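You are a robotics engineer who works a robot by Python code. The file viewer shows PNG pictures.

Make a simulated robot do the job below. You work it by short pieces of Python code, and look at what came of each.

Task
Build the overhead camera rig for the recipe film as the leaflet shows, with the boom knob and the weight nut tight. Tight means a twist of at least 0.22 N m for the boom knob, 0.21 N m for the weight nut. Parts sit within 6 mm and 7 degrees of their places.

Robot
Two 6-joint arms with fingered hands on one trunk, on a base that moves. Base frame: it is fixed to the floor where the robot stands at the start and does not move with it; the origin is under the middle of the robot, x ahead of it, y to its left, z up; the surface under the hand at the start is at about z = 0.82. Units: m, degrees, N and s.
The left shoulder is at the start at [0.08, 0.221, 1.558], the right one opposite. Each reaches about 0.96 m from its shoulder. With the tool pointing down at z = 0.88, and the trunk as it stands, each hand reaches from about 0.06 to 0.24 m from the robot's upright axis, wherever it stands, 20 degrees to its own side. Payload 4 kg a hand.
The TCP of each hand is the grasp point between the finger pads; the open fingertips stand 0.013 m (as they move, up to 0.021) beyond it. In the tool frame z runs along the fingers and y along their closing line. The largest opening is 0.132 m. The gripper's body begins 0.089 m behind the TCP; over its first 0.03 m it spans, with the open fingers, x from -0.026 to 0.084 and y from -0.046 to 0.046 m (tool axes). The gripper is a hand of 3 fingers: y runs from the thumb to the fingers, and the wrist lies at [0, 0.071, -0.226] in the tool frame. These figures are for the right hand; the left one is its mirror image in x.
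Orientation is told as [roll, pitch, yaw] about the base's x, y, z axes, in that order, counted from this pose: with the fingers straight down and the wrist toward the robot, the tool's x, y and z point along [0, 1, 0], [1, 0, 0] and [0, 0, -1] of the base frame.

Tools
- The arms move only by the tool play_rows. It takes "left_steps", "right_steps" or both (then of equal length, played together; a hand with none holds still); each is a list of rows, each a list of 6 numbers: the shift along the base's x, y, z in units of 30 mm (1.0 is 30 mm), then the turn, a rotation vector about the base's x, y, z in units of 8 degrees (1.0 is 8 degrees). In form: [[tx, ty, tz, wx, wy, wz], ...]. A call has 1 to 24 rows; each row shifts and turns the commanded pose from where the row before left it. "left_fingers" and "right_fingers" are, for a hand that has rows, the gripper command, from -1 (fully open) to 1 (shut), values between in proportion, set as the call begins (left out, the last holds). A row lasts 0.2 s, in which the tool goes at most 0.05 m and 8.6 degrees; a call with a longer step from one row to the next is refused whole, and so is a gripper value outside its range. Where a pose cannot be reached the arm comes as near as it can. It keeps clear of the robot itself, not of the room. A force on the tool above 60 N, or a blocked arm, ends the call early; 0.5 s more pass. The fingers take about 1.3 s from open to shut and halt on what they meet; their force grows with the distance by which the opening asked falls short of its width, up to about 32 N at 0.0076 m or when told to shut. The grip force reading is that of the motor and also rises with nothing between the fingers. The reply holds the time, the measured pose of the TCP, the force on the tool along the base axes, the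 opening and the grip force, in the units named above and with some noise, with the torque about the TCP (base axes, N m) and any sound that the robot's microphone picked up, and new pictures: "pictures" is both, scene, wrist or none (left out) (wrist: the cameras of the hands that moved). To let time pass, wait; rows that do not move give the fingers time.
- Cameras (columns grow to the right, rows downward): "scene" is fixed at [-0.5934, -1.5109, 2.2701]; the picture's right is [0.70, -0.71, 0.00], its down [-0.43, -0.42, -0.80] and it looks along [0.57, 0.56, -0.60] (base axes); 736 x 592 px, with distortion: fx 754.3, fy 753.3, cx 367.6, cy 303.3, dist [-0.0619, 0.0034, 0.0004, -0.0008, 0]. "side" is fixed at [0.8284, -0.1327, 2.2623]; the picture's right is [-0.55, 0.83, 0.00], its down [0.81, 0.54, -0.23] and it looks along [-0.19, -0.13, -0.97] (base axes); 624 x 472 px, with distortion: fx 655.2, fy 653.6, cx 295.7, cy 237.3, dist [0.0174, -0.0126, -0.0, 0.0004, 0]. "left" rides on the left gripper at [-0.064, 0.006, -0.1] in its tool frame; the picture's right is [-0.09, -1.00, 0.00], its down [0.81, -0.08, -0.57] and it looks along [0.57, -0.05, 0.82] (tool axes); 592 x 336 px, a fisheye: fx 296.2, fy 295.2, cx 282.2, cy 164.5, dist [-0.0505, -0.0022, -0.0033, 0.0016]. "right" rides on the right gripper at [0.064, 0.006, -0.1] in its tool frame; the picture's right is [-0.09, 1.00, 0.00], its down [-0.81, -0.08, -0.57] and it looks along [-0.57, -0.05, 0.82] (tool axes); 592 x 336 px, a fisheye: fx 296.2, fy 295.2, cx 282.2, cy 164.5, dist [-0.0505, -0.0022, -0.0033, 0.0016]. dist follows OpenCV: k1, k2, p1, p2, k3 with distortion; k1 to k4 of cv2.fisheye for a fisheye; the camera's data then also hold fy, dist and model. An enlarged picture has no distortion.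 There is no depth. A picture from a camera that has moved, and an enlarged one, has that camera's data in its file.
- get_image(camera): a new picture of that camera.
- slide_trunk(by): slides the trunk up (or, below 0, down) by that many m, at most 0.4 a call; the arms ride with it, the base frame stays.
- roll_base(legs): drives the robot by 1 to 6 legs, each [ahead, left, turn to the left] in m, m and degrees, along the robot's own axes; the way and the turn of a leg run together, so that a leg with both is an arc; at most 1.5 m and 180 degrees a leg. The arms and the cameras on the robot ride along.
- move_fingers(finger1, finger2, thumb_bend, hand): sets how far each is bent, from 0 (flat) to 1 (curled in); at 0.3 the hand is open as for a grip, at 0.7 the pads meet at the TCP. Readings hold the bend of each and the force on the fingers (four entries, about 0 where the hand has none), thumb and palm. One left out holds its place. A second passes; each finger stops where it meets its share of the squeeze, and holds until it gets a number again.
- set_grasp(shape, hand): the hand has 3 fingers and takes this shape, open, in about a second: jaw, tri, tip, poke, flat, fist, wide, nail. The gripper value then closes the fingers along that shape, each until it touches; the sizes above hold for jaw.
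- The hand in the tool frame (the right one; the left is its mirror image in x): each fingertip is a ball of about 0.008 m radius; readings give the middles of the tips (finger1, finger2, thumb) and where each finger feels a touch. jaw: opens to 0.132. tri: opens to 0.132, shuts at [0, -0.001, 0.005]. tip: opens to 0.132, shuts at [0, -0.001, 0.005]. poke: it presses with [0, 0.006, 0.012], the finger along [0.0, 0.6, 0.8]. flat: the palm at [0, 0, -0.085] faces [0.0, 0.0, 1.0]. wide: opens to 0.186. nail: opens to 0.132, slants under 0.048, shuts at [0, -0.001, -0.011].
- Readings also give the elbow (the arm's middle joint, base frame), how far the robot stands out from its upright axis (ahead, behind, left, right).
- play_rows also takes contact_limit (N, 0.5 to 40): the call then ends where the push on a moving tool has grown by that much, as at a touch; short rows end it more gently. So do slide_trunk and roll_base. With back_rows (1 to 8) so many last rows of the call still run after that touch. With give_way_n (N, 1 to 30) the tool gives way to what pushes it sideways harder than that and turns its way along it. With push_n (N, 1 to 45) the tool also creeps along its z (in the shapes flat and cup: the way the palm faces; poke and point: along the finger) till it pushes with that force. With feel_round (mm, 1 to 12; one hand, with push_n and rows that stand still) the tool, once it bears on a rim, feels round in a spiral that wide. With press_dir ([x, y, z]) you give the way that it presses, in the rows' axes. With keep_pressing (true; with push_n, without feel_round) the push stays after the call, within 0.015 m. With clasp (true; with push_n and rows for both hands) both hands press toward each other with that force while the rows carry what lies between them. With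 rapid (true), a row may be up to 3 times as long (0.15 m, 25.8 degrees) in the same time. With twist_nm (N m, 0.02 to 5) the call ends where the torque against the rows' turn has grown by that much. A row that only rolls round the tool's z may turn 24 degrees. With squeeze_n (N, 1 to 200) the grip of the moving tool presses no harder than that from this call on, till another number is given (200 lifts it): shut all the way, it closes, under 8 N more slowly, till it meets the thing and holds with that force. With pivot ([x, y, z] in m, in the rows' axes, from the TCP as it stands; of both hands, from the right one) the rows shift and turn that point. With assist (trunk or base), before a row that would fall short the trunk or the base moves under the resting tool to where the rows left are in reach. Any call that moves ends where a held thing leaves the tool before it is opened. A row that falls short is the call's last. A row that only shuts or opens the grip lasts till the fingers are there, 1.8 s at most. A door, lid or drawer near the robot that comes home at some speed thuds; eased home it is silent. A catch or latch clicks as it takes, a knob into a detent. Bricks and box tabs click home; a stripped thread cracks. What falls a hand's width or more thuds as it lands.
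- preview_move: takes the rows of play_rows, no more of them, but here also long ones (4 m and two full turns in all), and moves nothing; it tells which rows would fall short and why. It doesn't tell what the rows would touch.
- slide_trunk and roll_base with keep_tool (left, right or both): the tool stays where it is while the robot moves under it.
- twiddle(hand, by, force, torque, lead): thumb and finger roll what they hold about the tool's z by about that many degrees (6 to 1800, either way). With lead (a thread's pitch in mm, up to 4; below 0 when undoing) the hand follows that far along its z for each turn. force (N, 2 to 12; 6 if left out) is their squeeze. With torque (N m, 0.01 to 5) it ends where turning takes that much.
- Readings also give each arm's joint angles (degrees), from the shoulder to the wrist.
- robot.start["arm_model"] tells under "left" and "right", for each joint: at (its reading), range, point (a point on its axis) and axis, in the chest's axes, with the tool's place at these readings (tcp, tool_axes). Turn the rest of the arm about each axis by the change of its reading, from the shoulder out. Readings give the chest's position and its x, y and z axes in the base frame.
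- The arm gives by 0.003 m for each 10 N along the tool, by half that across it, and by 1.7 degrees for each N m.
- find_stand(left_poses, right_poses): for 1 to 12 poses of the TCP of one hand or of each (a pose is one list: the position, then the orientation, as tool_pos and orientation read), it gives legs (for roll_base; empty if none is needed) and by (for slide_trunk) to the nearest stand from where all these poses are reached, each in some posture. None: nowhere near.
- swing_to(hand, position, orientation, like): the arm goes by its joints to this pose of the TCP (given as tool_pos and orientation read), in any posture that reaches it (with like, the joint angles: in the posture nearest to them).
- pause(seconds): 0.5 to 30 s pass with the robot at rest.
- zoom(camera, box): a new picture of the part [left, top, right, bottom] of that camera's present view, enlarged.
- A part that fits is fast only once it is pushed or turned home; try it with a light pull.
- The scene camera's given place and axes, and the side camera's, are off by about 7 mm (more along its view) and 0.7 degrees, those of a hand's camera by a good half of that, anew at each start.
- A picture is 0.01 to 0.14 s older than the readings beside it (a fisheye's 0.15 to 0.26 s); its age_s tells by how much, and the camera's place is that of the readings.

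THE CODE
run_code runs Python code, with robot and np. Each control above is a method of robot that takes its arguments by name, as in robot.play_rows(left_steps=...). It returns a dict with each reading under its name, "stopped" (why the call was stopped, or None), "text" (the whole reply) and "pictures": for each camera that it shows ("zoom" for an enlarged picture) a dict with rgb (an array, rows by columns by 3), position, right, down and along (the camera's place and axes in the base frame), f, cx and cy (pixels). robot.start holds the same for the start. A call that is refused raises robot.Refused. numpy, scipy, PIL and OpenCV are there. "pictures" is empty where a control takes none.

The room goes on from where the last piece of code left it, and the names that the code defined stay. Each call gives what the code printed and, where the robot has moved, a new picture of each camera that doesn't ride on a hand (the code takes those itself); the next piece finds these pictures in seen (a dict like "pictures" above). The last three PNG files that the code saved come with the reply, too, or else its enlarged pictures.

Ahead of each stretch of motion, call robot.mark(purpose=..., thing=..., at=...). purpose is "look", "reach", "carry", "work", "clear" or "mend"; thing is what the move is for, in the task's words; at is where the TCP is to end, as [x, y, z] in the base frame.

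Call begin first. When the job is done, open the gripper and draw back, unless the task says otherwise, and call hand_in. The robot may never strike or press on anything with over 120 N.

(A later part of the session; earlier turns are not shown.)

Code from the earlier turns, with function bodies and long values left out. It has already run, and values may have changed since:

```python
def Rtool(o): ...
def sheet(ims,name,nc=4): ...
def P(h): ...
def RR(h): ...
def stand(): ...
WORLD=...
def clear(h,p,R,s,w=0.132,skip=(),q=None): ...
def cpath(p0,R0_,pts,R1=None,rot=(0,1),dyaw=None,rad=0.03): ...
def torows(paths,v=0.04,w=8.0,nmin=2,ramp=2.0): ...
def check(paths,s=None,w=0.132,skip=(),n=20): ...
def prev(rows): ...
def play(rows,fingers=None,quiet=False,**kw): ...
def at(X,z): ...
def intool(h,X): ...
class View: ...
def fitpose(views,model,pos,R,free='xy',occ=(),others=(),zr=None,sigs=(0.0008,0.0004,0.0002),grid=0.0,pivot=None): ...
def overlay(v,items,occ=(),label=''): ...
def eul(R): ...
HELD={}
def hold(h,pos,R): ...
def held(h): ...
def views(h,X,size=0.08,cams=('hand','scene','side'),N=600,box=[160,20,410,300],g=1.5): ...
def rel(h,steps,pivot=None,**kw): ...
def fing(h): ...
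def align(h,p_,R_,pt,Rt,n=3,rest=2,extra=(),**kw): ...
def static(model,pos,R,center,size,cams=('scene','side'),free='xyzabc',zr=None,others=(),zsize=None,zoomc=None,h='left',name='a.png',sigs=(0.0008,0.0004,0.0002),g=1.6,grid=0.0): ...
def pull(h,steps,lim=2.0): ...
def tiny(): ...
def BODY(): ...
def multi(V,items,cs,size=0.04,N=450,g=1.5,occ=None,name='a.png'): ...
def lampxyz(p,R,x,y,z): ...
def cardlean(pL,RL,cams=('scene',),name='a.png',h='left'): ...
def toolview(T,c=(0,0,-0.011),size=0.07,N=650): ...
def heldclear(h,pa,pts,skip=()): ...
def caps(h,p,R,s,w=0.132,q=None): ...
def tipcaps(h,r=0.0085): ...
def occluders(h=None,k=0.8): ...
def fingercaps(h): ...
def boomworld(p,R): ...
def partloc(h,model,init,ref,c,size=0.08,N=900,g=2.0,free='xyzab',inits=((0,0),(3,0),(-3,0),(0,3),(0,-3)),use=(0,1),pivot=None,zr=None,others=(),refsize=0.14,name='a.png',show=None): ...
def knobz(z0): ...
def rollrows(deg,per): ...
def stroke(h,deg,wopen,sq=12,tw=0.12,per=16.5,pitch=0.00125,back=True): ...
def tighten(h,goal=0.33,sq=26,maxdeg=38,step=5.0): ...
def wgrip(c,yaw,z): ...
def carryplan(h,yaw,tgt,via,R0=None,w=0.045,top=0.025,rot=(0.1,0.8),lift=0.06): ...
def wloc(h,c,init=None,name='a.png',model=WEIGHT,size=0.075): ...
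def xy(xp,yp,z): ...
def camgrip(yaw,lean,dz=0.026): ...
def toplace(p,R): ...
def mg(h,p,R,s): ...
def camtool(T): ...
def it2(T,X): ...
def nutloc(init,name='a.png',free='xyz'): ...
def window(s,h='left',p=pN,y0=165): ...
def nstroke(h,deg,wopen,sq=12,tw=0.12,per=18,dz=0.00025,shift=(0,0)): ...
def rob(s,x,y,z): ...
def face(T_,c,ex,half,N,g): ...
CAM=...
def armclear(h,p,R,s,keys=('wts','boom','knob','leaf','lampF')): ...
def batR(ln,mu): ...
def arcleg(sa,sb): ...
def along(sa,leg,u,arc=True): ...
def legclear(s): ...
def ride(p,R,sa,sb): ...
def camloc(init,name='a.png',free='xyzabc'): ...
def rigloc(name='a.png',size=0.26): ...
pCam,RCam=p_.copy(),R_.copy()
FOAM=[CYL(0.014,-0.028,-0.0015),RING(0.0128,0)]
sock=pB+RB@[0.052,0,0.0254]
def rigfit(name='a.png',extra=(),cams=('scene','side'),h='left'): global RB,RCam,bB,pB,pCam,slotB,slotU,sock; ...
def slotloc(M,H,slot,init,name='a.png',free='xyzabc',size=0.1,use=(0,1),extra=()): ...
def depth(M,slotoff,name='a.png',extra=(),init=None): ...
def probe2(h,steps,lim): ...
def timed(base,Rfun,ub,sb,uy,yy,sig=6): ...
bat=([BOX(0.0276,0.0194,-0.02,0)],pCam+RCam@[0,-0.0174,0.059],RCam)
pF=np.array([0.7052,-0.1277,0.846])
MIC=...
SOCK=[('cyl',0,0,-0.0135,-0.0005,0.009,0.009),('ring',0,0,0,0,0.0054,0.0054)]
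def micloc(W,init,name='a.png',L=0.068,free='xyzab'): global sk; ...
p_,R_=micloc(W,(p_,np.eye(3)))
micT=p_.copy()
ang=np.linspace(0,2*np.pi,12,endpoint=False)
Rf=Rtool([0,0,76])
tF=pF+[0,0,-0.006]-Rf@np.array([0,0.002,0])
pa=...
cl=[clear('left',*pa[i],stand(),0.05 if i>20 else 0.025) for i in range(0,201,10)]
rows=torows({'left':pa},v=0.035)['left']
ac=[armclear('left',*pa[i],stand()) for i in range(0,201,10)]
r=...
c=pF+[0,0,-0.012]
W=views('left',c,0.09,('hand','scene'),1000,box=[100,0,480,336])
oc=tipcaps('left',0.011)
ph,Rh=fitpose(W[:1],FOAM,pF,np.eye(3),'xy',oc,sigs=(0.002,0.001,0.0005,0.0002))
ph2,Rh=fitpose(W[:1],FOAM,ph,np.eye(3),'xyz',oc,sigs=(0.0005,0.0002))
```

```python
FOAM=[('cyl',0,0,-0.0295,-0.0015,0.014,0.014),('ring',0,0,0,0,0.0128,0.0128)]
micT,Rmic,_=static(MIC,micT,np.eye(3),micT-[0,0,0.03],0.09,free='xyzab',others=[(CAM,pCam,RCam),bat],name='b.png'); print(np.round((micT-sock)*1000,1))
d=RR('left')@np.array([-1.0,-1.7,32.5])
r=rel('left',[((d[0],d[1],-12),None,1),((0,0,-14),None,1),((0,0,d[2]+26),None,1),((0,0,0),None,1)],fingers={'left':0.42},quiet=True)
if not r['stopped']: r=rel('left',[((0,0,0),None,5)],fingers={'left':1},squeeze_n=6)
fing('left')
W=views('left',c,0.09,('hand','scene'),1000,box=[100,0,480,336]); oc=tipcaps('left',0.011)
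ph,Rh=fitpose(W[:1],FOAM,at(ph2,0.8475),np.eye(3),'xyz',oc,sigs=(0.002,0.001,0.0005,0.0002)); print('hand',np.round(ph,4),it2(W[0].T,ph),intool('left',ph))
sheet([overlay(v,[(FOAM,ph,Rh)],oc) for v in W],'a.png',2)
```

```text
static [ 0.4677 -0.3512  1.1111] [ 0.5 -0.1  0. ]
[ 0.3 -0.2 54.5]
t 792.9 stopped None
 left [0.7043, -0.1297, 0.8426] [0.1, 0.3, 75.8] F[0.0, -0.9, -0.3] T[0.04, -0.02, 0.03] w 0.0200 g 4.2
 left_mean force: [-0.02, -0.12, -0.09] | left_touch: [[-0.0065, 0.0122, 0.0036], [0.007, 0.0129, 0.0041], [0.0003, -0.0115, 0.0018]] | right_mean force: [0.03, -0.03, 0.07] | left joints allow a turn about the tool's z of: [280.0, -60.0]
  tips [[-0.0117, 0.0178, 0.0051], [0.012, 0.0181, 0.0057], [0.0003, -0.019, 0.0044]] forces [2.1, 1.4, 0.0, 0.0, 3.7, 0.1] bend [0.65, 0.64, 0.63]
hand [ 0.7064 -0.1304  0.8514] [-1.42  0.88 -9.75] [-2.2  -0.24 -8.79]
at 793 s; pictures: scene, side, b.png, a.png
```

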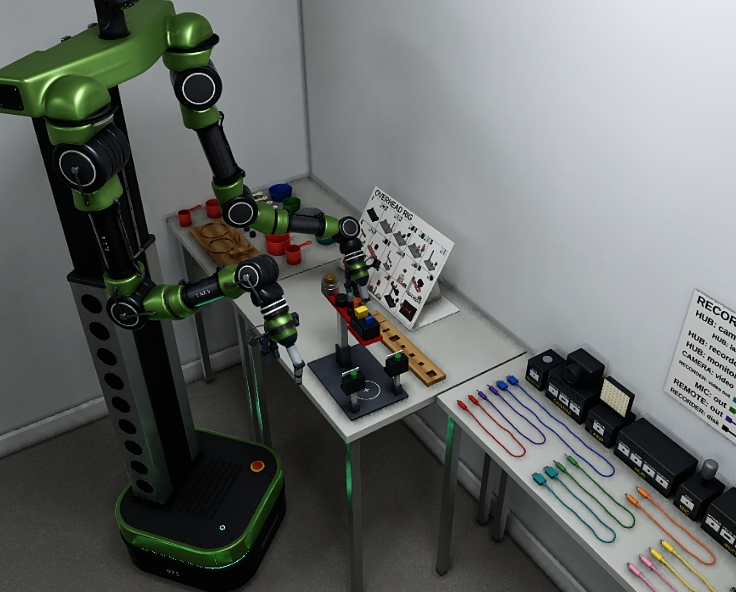

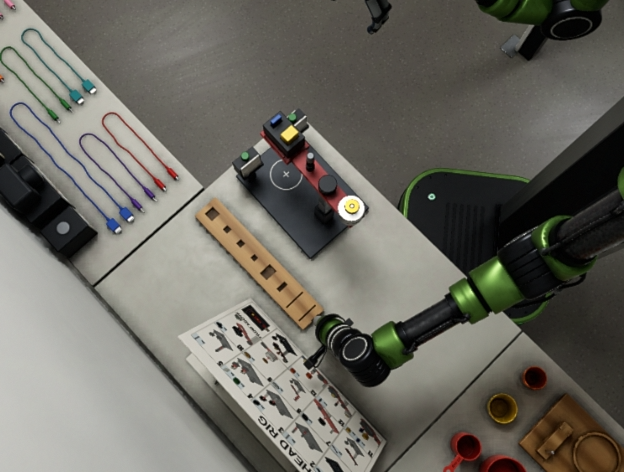

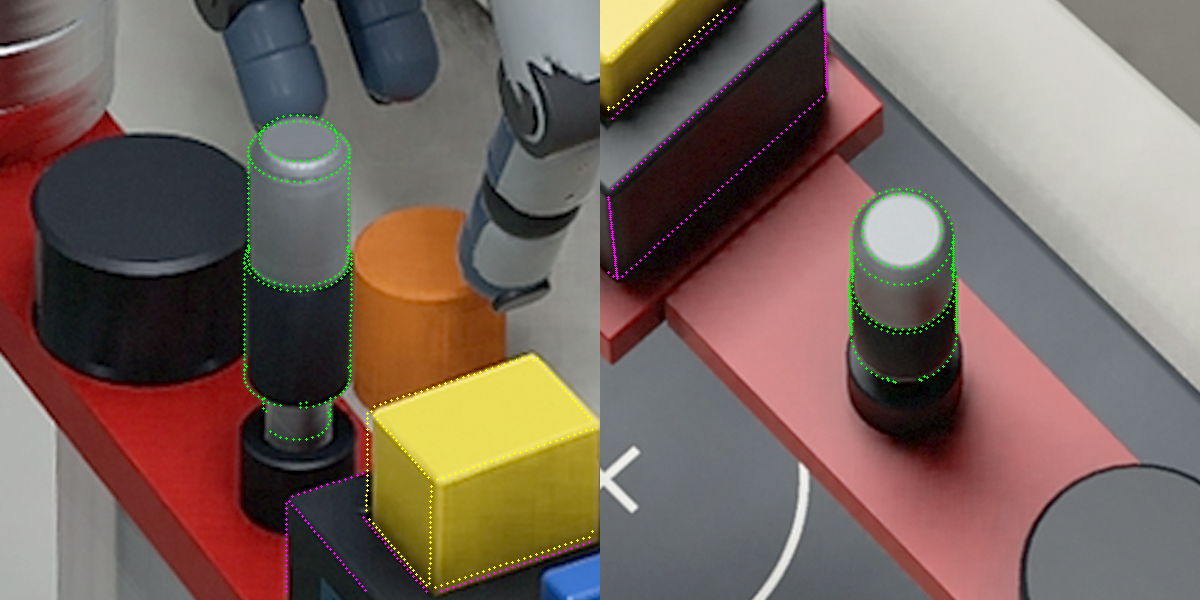

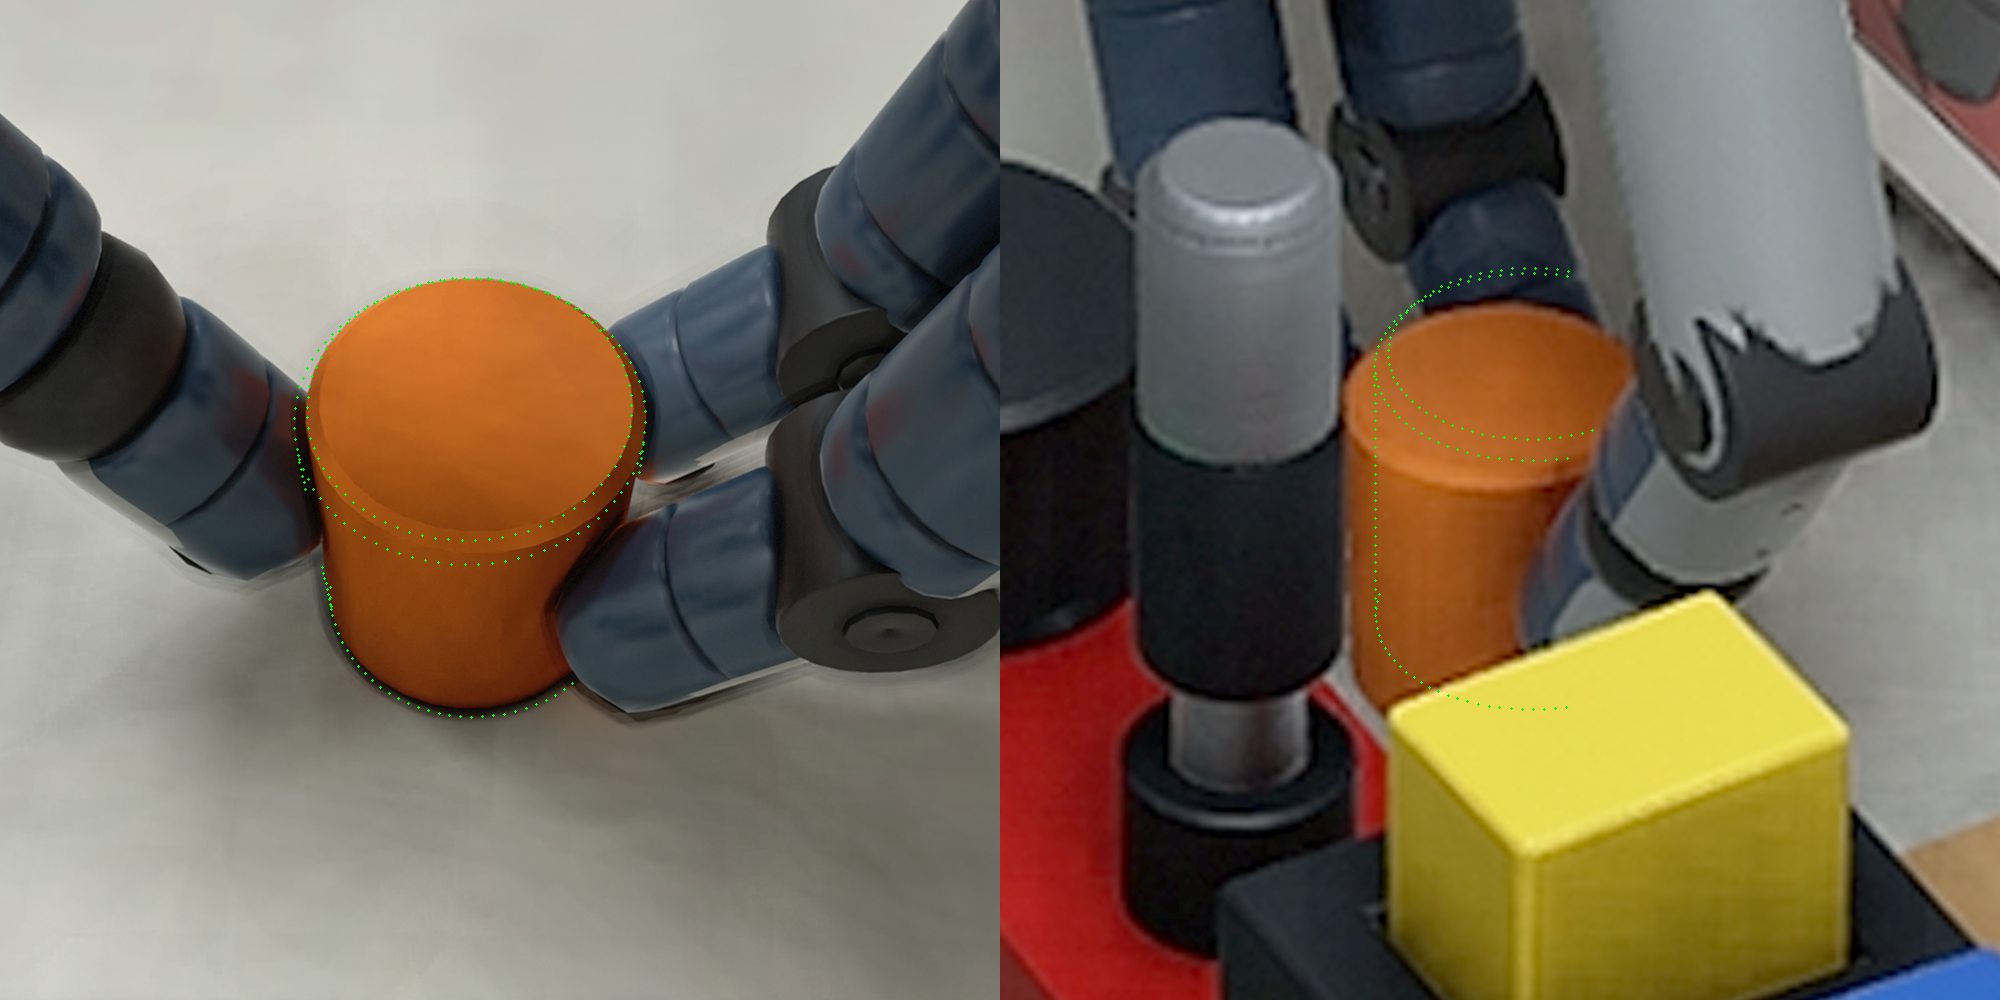

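```python
ph,Rh=fitpose(W[:1],FOAM,at(pF,0.8475),np.eye(3),'xy',oc,sigs=(0.001,0.0005,0.0002)); e=it2(W[0].T,ph); print('hand',np.round(ph,4),e)
sheet([overlay(v,[(FOAM,ph,Rh)],oc) for v in W],'a.png',2)
hold('left',ph,np.eye(3)); HELD['left']=(e/1000,HELD['left'][1]); WORLD.pop('foam',None)
LF=0.0295
pa,t=carryplan('left',76,micT+[0,0,LF+0.009],[np.array([0.64,-0.20,1.10]),at(micT,micT[2]+LF+0.028)+[0.06,0.04,0]],R0=np.eye(3),w=0.025,top=0.012,lift=0.07)
pts=np.array([[0.014*np.cos(a),0.014*np.sin(a),z] for a in ang for z in (-LF,0)]); print([(a[0][0],a[0][1][:4],a[2]) for a in heldclear('left',pa,pts)][::3]); print(t)
rows=torows({'left':pa},v=0.035,ramp=3.0)['left']; print(np.round(P('left')+np.cumsum(rows[:,:3],0)*0.03,3))
```

```text
hand [ 0.7033 -0.1293  0.8475] [ 1.89  1.21 -5.86]
[(0.029, 'tip', 'rack'), (0.042, 'tip', 'rack'), (0.061, 'tip', 'rack'), (0.081, 'tip', 'rack'), (0.102, 'tip', 'rack'), (0.119, 'cam', 'leaf'), (0.129, 'pal', 'wts'), (0.121, 'fin', 'wts'), (0.112, 'fin', 'wts'), (0.105, 'fin', 'wts'), (0.099, 'tip', 'wts'), (0.088, 'tip', 'wts'), (0.078, 'tip', 'wts'), (0.068, 'tip', 'wts'), (0.06, 'tip', 'wts'), (0.057, 'tip', 'wts'), (0.061, 'tip', 'wts'), (0.057, 'tip', 'mic'), (0.044, 'tip', 'mic'), (0.035, 'tip', 'mic'), (0.022, 'tip', 'mic')]
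left clear (0.022, 'tip', 'mic', 200) margin 16.3 Dmax 0.642 zmin 0.843 maxjump 7.0 end [-12.   9. 113.  18. -86. 156.]
arm-arm 0.205
[(0.047, 'rack', 0.819), (0.051, 'rack', 0.85), (0.067, 'rack', 0.882), (0.088, 'rack', 0.912), (0.111, 'rack', 0.94), (0.137, 'rack', 0.968), (0.138, 'boom', 0.996), (0.125, 'wts', 1.024), (0.11, 'wts', 1.05), (0.091, 'wts', 1.073), (0.071, 'wts', 1.091), (0.057, 'wts', 1.105), (0.053, 'wts', 1.118), (0.057, 'wts', 1.129), (0.059, 'mic', 1.137), (0.035, 'mic', 1.139), (0.023, 'mic', 1.134)]
[ 0.46921081 -0.35283331  1.14377663]
[[ 0.704 -0.13   0.852]
 [ 0.704 -0.13   0.872]
 [ 0.703 -0.131  0.901]
 [ 0.697 -0.138  0.933]
 [ 0.687 -0.149  0.964]
 [ 0.676 -0.16   0.994]
 [ 0.666 -0.172  1.025]
 [ 0.655 -0.184  1.055]
 [ 0.641 -0.199  1.082]
 [ 0.623 -0.217  1.104]
 [ 0.603 -0.237  1.122]
 [ 0.581 -0.259  1.136]
 [ 0.558 -0.281  1.149]
 [ 0.534 -0.303  1.159]
 [ 0.509 -0.324  1.163]
 [ 0.485 -0.341  1.159]
 [ 0.471 -0.352  1.153]
 [ 0.469 -0.353  1.144]]
at 793 s; pictures: a.png
```

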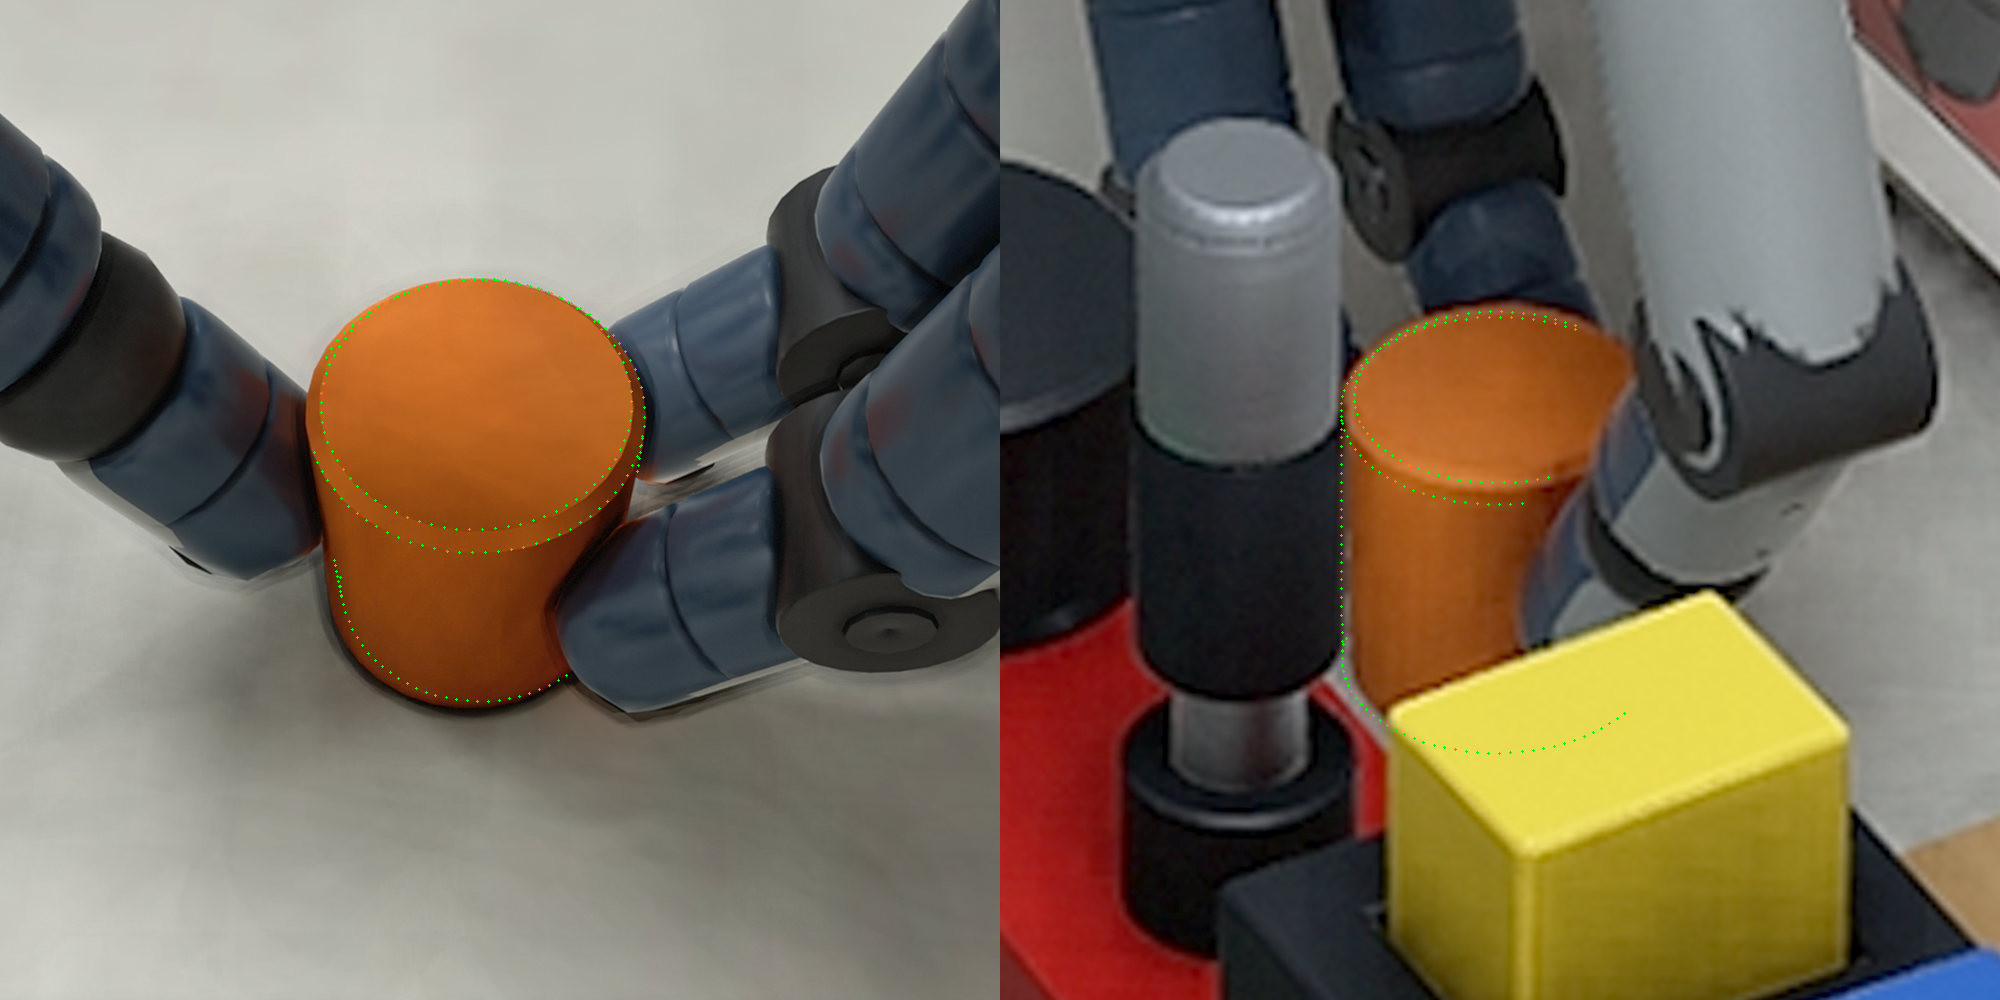

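```python
pa,t=carryplan('left',76,micT+[0,0,LF+0.012],[np.array([0.64,-0.20,1.10]),at(micT,micT[2]+LF+0.03)+[0.06,0.04,0]],R0=np.eye(3),w=0.025,top=0.012,lift=0.07)
rows=torows({'left':pa},v=0.035,ramp=3.0)['left']
robot.mark(purpose='carry',thing='orange foam onto the microphone',at=(t-[0,0,0.034]).tolist())
r=play({'left':np.vstack([rows,np.zeros((3,6))])},squeeze_n=8); fing('left')
def foamloc(init,name='a.png',free='xyzab',mfree='xz',MM=None):
    global mk
    MM=MM or MIC
    c=micT+[0,0,0.0]; W=views('left',c,0.12,('hand','scene','side'),1000,box=[80,0,500,336],g=2.0); oc=tipcaps('left',0.011); oth=[(FOAM,)+tuple(init),(CAM,pCam,RCam),bat]
    S=[View(w.T,micT-[0,0,0.03],0.08,1000,2.2) for w in W[:2]]
    MS=MM+[(k,x,y,a-0.0545,b-0.0545,r1,r2) for k,x,y,a,b,r1,r2 in SOCK]
    mk,_=fitpose(S[1:],MS,micT,np.eye(3),mfree,oc,oth,sigs=(0.0005,0.0002))
    sh=fitpose(S[:1],MS,mk,np.eye(3),'xy',oc,oth,sigs=(0.001,0.0005,0.0002))[0]
    print('mic',np.round((mk-micT)*1000,2),'hand sees it off by',np.round((sh-mk)*1000,2))
    W[0].p['position']=np.asarray(W[0].p['position'])-(sh-mk)
    p,R=fitpose(W[:2],FOAM,init[0],init[1],free,oc,[(CAM,pCam,RCam),bat],sigs=(0.0015,0.0008,0.0004,0.0002),pivot=(0,0,-0.012))
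    b=p+R@[0,0,-LF]; print('top',np.round((p-mk)*1000,2),'bottom',np.round((b-mk)*1000,2),'tilt',eul(R))
    multi(W[:2],[(FOAM,p,R),(MS,mk,np.eye(3))],[mk+[0,0,(p[2]-mk[2]-0.05)/2]],0.09,1000,2.0,occ=tipcaps('left',0.009),name=name); return p,R,W
p_,R_,W=foamloc(held('left'))
```

```text
[(0.029, 'tip', 'rack'), (0.042, 'tip', 'rack'), (0.061, 'tip', 'rack'), (0.081, 'tip', 'rack'), (0.102, 'tip', 'rack'), (0.119, 'cam', 'leaf'), (0.129, 'pal', 'wts'), (0.121, 'fin', 'wts'), (0.112, 'fin', 'wts'), (0.105, 'fin', 'wts'), (0.099, 'tip', 'wts'), (0.088, 'tip', 'wts'), (0.078, 'tip', 'wts'), (0.068, 'tip', 'wts'), (0.061, 'tip', 'wts'), (0.059, 'tip', 'wts'), (0.063, 'tip', 'wts'), (0.059, 'tip', 'mic'), (0.046, 'tip', 'mic'), (0.037, 'tip', 'mic'), (0.025, 'tip', 'mic')]
left clear (0.025, 'tip', 'mic', 200) margin 16.1 Dmax 0.642 zmin 0.843 maxjump 7.0 end [-12.   9. 113.  18. -86. 156.]
arm-arm 0.205
t 797.2 stopped None
 left [0.4701, -0.3538, 1.1468] [0.1, 0.2, 75.8] F[0.6, 0.0, -0.1] T[0.01, -0.02, 0.05] w 0.0188 g 8.5
 left_mean force: [0.09, -0.51, -0.11] | left_touch: [[-0.0081, 0.0118, 0.0038], [0.0063, 0.0119, 0.0041], [0.0003, -0.0119, 0.0017]] | right_mean force: [-0.06, -0.26, 0.12] | left joints allow a turn about the tool's z of: [60.0, -10.0]
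  tips [[-0.0122, 0.0164, 0.0053], [0.012, 0.0169, 0.005], [0.0002, -0.0181, 0.0043]] forces [4.3, 3.0, 0.1, 0.1, 7.1, 0.0] bend [0.65, 0.65, 0.64]
mic [ 0.01  0.   -0.34] hand sees it off by [0.28 0.66 0.  ]
top [ 1.86 -0.56 41.6 ] bottom [ 1.18 -1.4  12.12] tilt [-1.6  1.3 -0. ]
at 797 s; pictures: scene, side, a.png
```

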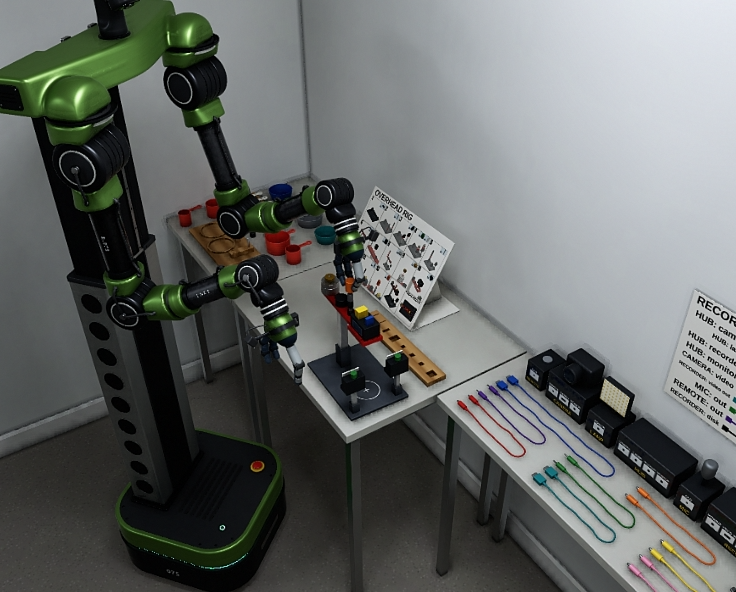

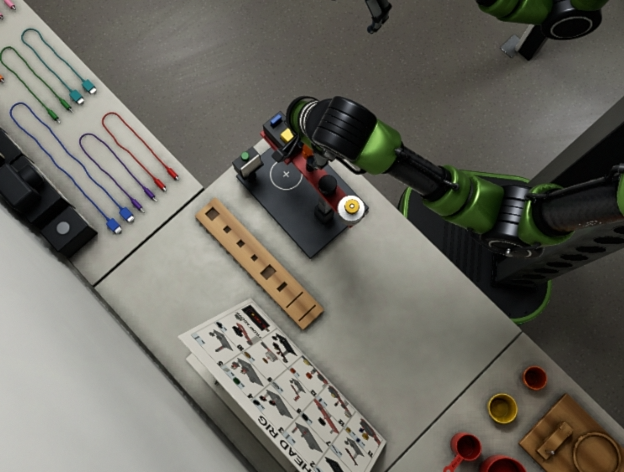

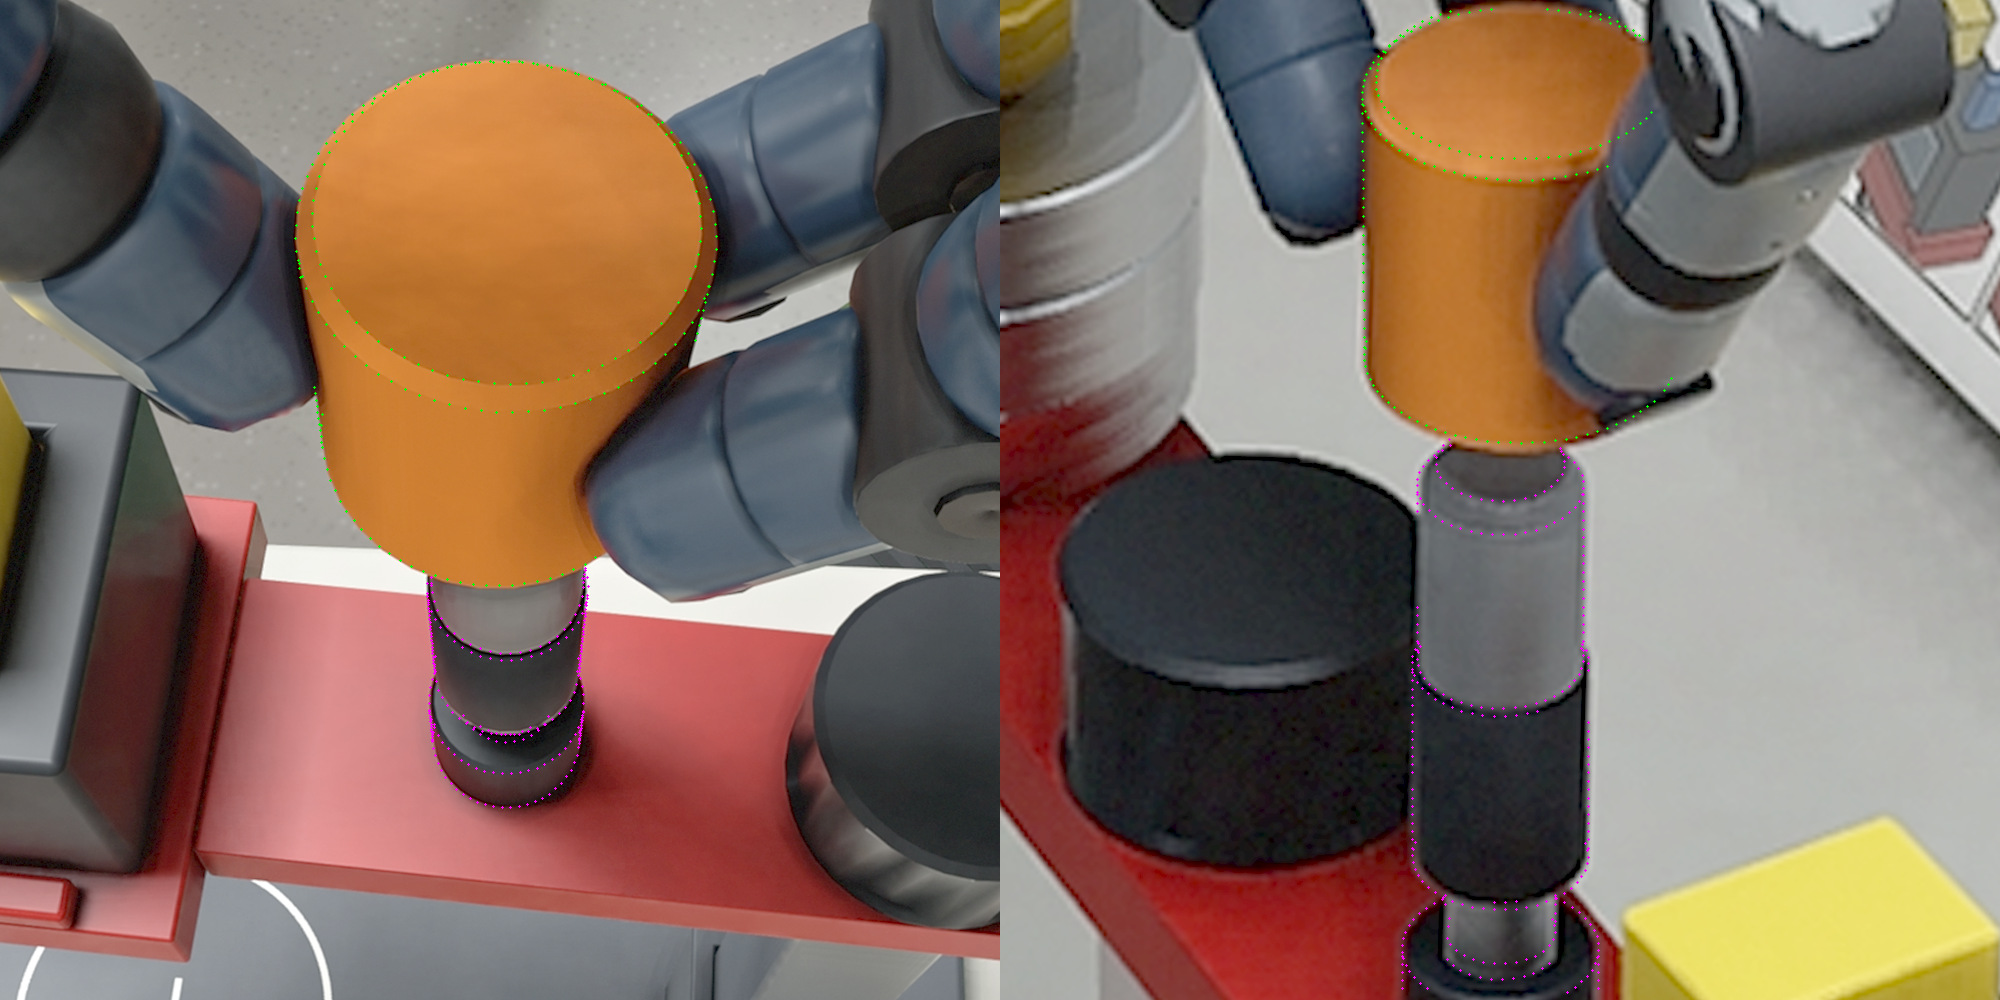

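```python
r=align('left',p_+R_@np.array([0,0,-LF]),R_,mk+[0,0,0.002],np.eye(3),n=2,rest=3)
p_,R_,W=foamloc((mk+[0,0,LF+0.002],np.eye(3)),MM=[MIC[2],MIC[3],('cyl',0,0,-0.022,-0.014,0.0075,0.0075)])
```

```text
t 798.3 stopped None
 left [0.4685, -0.3537, 1.1353] [-1.1, -1.7, 75.9] F[-0.7, -0.5, -0.7] T[-0.03, -0.02, 0.0] w 0.0186 g 7.8
 left_mean force: [-0.12, -0.33, -0.31] | left_touch: [[-0.008, 0.0123, 0.0039], [0.007, 0.0124, 0.004], [0.0006, -0.0122, 0.0031]] | right_mean force: [-0.37, 0.08, 0.17] | left joints allow a turn about the tool's z of: [60.0, -10.0]
mic [-0.08  0.   -0.25] hand sees it off by [0.47 0.78 0.  ]
top [-0.45 -0.88 31.64] bottom [-0.11 -0.82  2.14] tilt [ 0.1 -0.7  0. ]
at 798 s; pictures: scene, side, a.png
```

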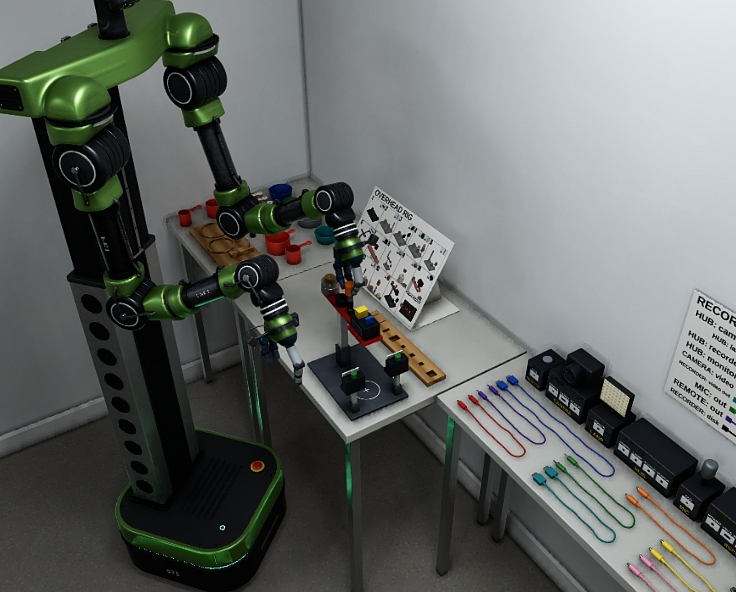

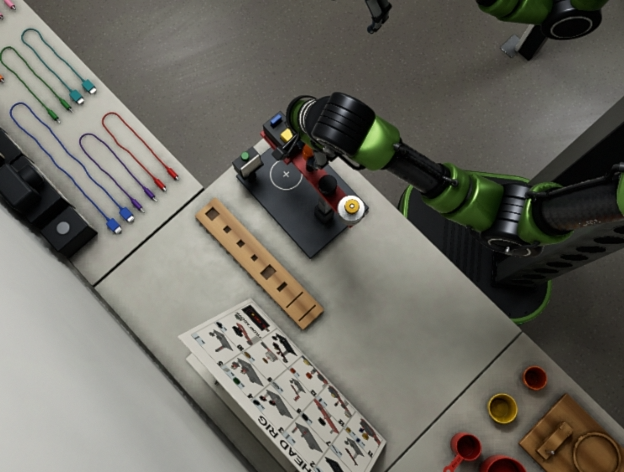

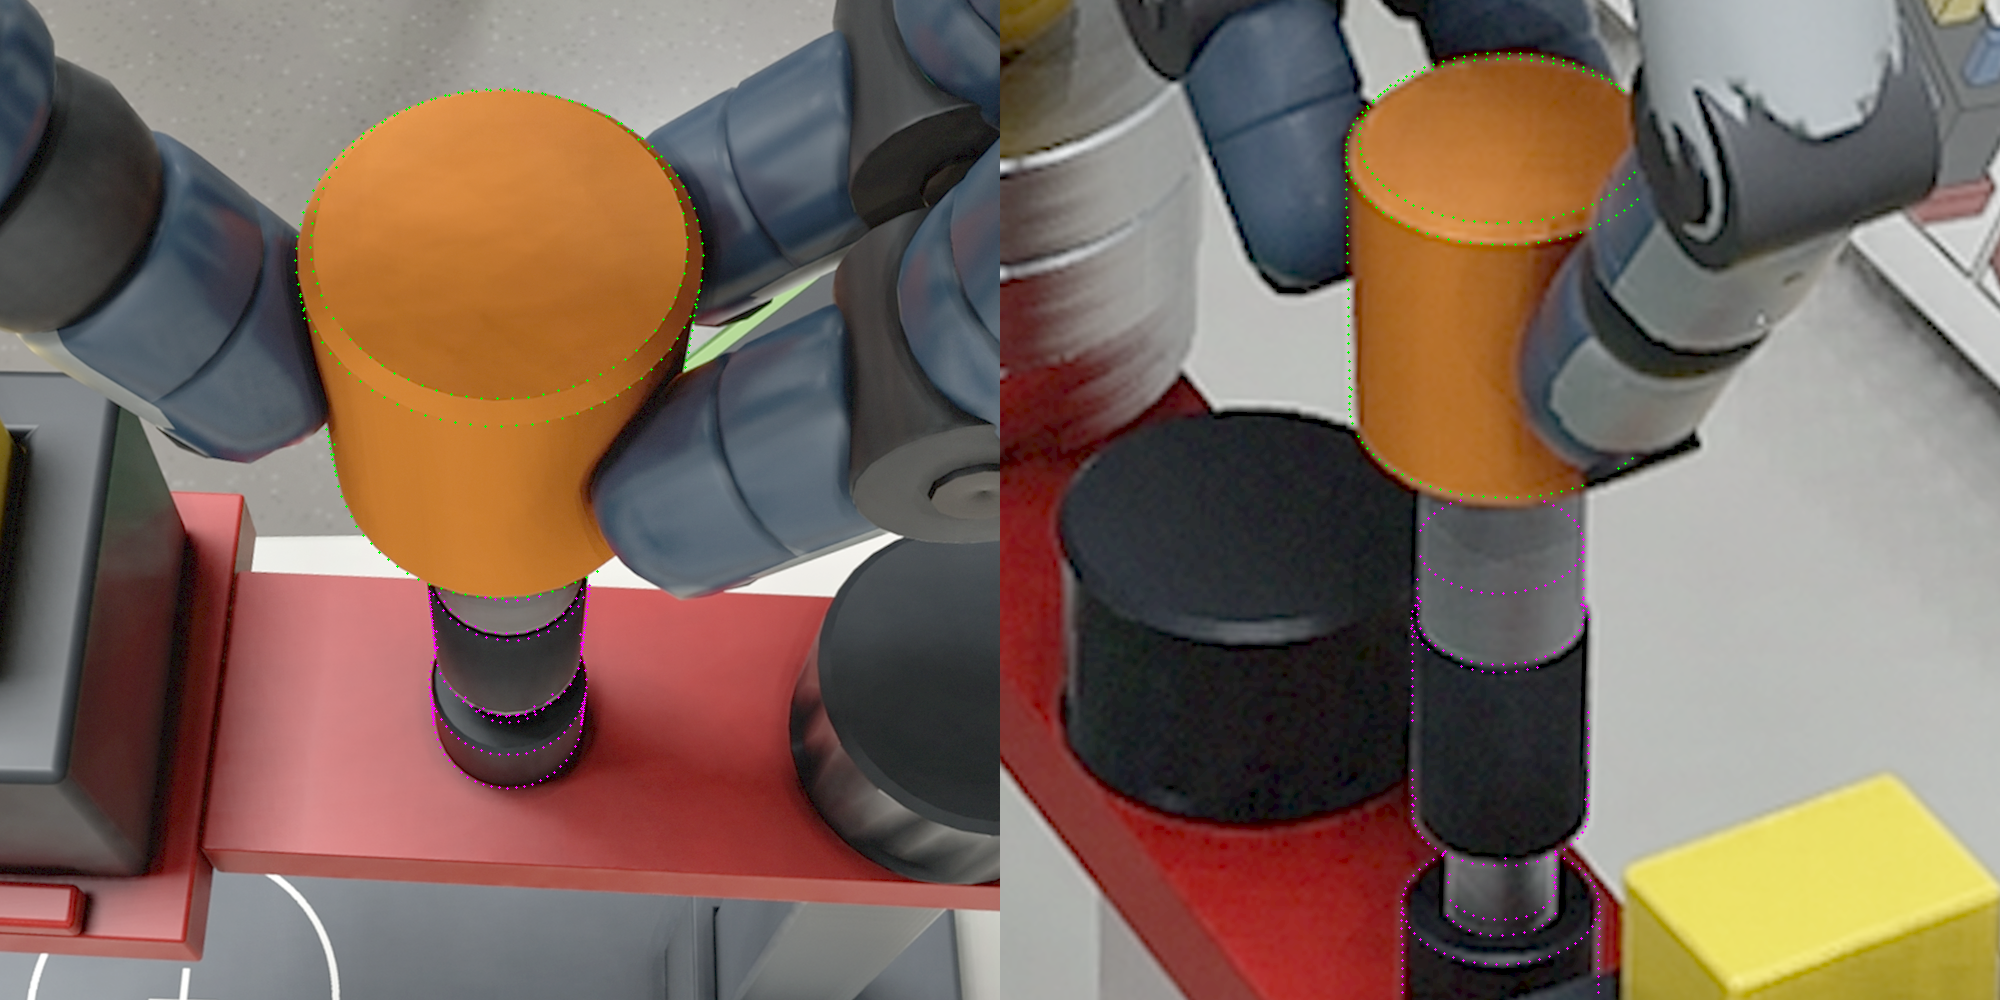

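```python
robot.mark(purpose='work',thing='push the foam onto the microphone',at=(P('left')-[0,0,0.024]).tolist())
r=rel('left',[((0.05,0.8,-1.5),None,1),((0,0,-26),None,7),((0,0,0),None,2)],contact_limit=2.5,squeeze_n=10)
p_,R_,W=foamloc((at(mk,P('left')[2]+0.006),np.eye(3)),MM=[('cyl',0,0,-0.0445,-0.03,0.008,0.008),MIC[3]])
```

```text
t 800.6 stopped stopped in row 9 (left hand): the force on the tool changed by as much as was asked; the commanded pose now lies on the row's line, as far along as the tool got
 left [0.4678, -0.3532, 1.1141] [-1.1, -1.7, 75.9] F[-0.6, 1.1, 1.1] T[0.02, -0.03, -0.03] w 0.0192 g 10.3
 left_touch: [[-0.0078, 0.0124, 0.004], [0.0073, 0.0131, 0.0045], [-0.0001, -0.0116, 0.0015]] | left joints allow a turn about the tool's z of: [60.0, -10.0] | stopped in row 9 (left hand): the force on the tool changed by as much as was asked; the commanded pose now lies on the row's line, as far along as the tool got
mic [-0.04  0.   -0.29] hand sees it off by [0.39 0.17 0.  ]
top [-1.41 -0.89 10.37] bottom [ -0.77  -0.87 -19.12] tilt [ 0.  -1.3  0. ]
at 801 s; pictures: scene, side, a.png
```

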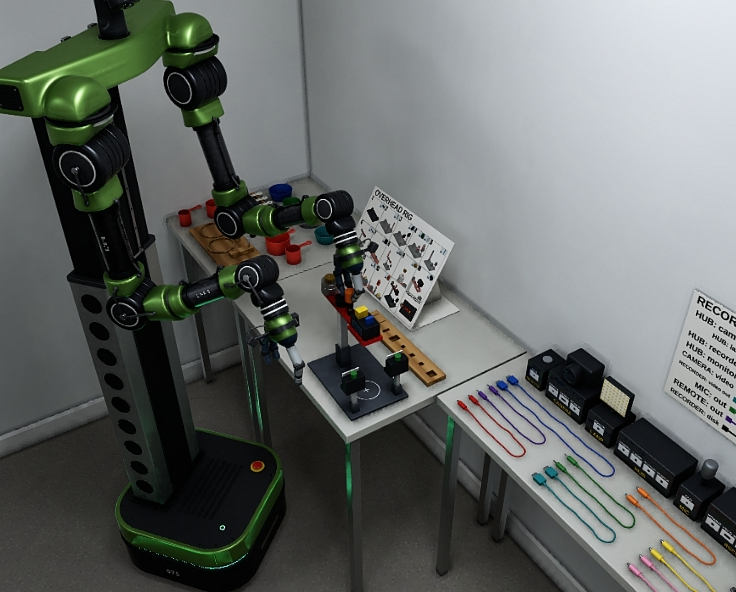

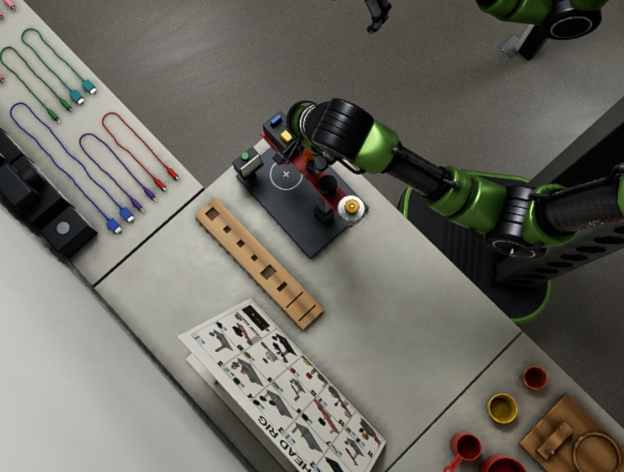

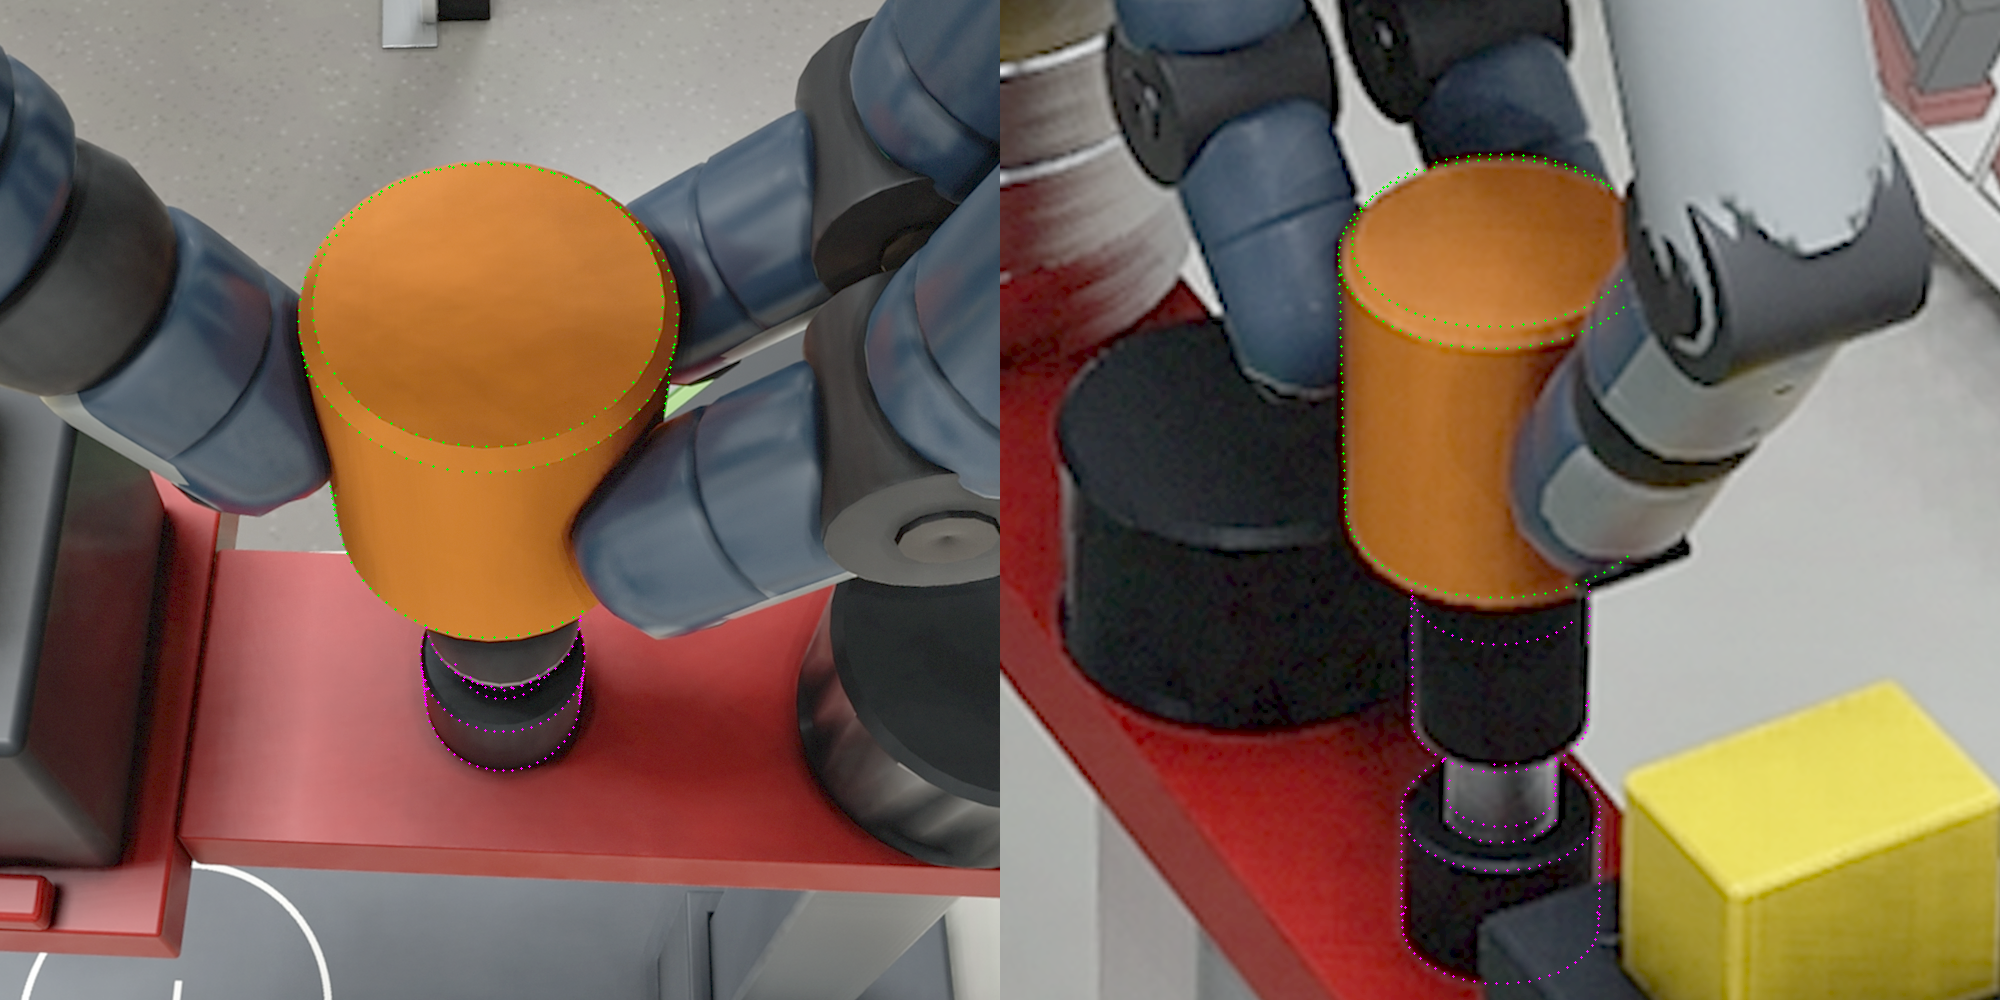

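```python
r=rel('left',[((0.5,0.6,-2),None,1),((0,0,0),None,2)])
if 'heard' not in r['text']: probe2('left',[-1.5,-1.5,-1.5,-1.5],5.5)
p_,R_,W=foamloc((at(mk,P('left')[2]+0.0068),np.eye(3)),MM=[('cyl',0,0,-0.0445,-0.032,0.008,0.008),MIC[3]])
```

```text
t 801.3 stopped None
 left [0.4678, -0.3528, 1.1138] [-1.2, -1.8, 75.9] F[0.5, -0.7, 2.8] T[0.01, 0.03, 0.01] w 0.0192 g 9.6
 left_mean force: [-0.1, 0.4, 2.34] | left_touch: [[-0.0086, 0.0123, 0.0041], [0.0078, 0.0117, 0.0048], [0.0002, -0.0122, 0.0033]] | right_mean force: [0.01, 0.23, 0.21] | left joints allow a turn about the tool's z of: [60.0, -10.0]
dz -1.5 z 1.1149 F [-0.37  0.29  5.37] T [0.03, 0.02, 0.0] g 10.0 touch z [0.0039, 0.0039, 0.0027]  []
dz -1.5 z 1.1147 F [0.13 0.2  7.26] T [0.03, -0.02, 0.0] g 10.1 touch z [0.0043, 0.0034, 0.0028]  []
mic [-0.18  0.   -0.29] hand sees it off by [ 0.52 -0.31  0.  ]
top [-0.95 -0.83  9.48] bottom [ -0.97  -0.61 -20.02] tilt [ 0.4  0.  -0. ]
at 803 s; pictures: scene, side, a.png
```

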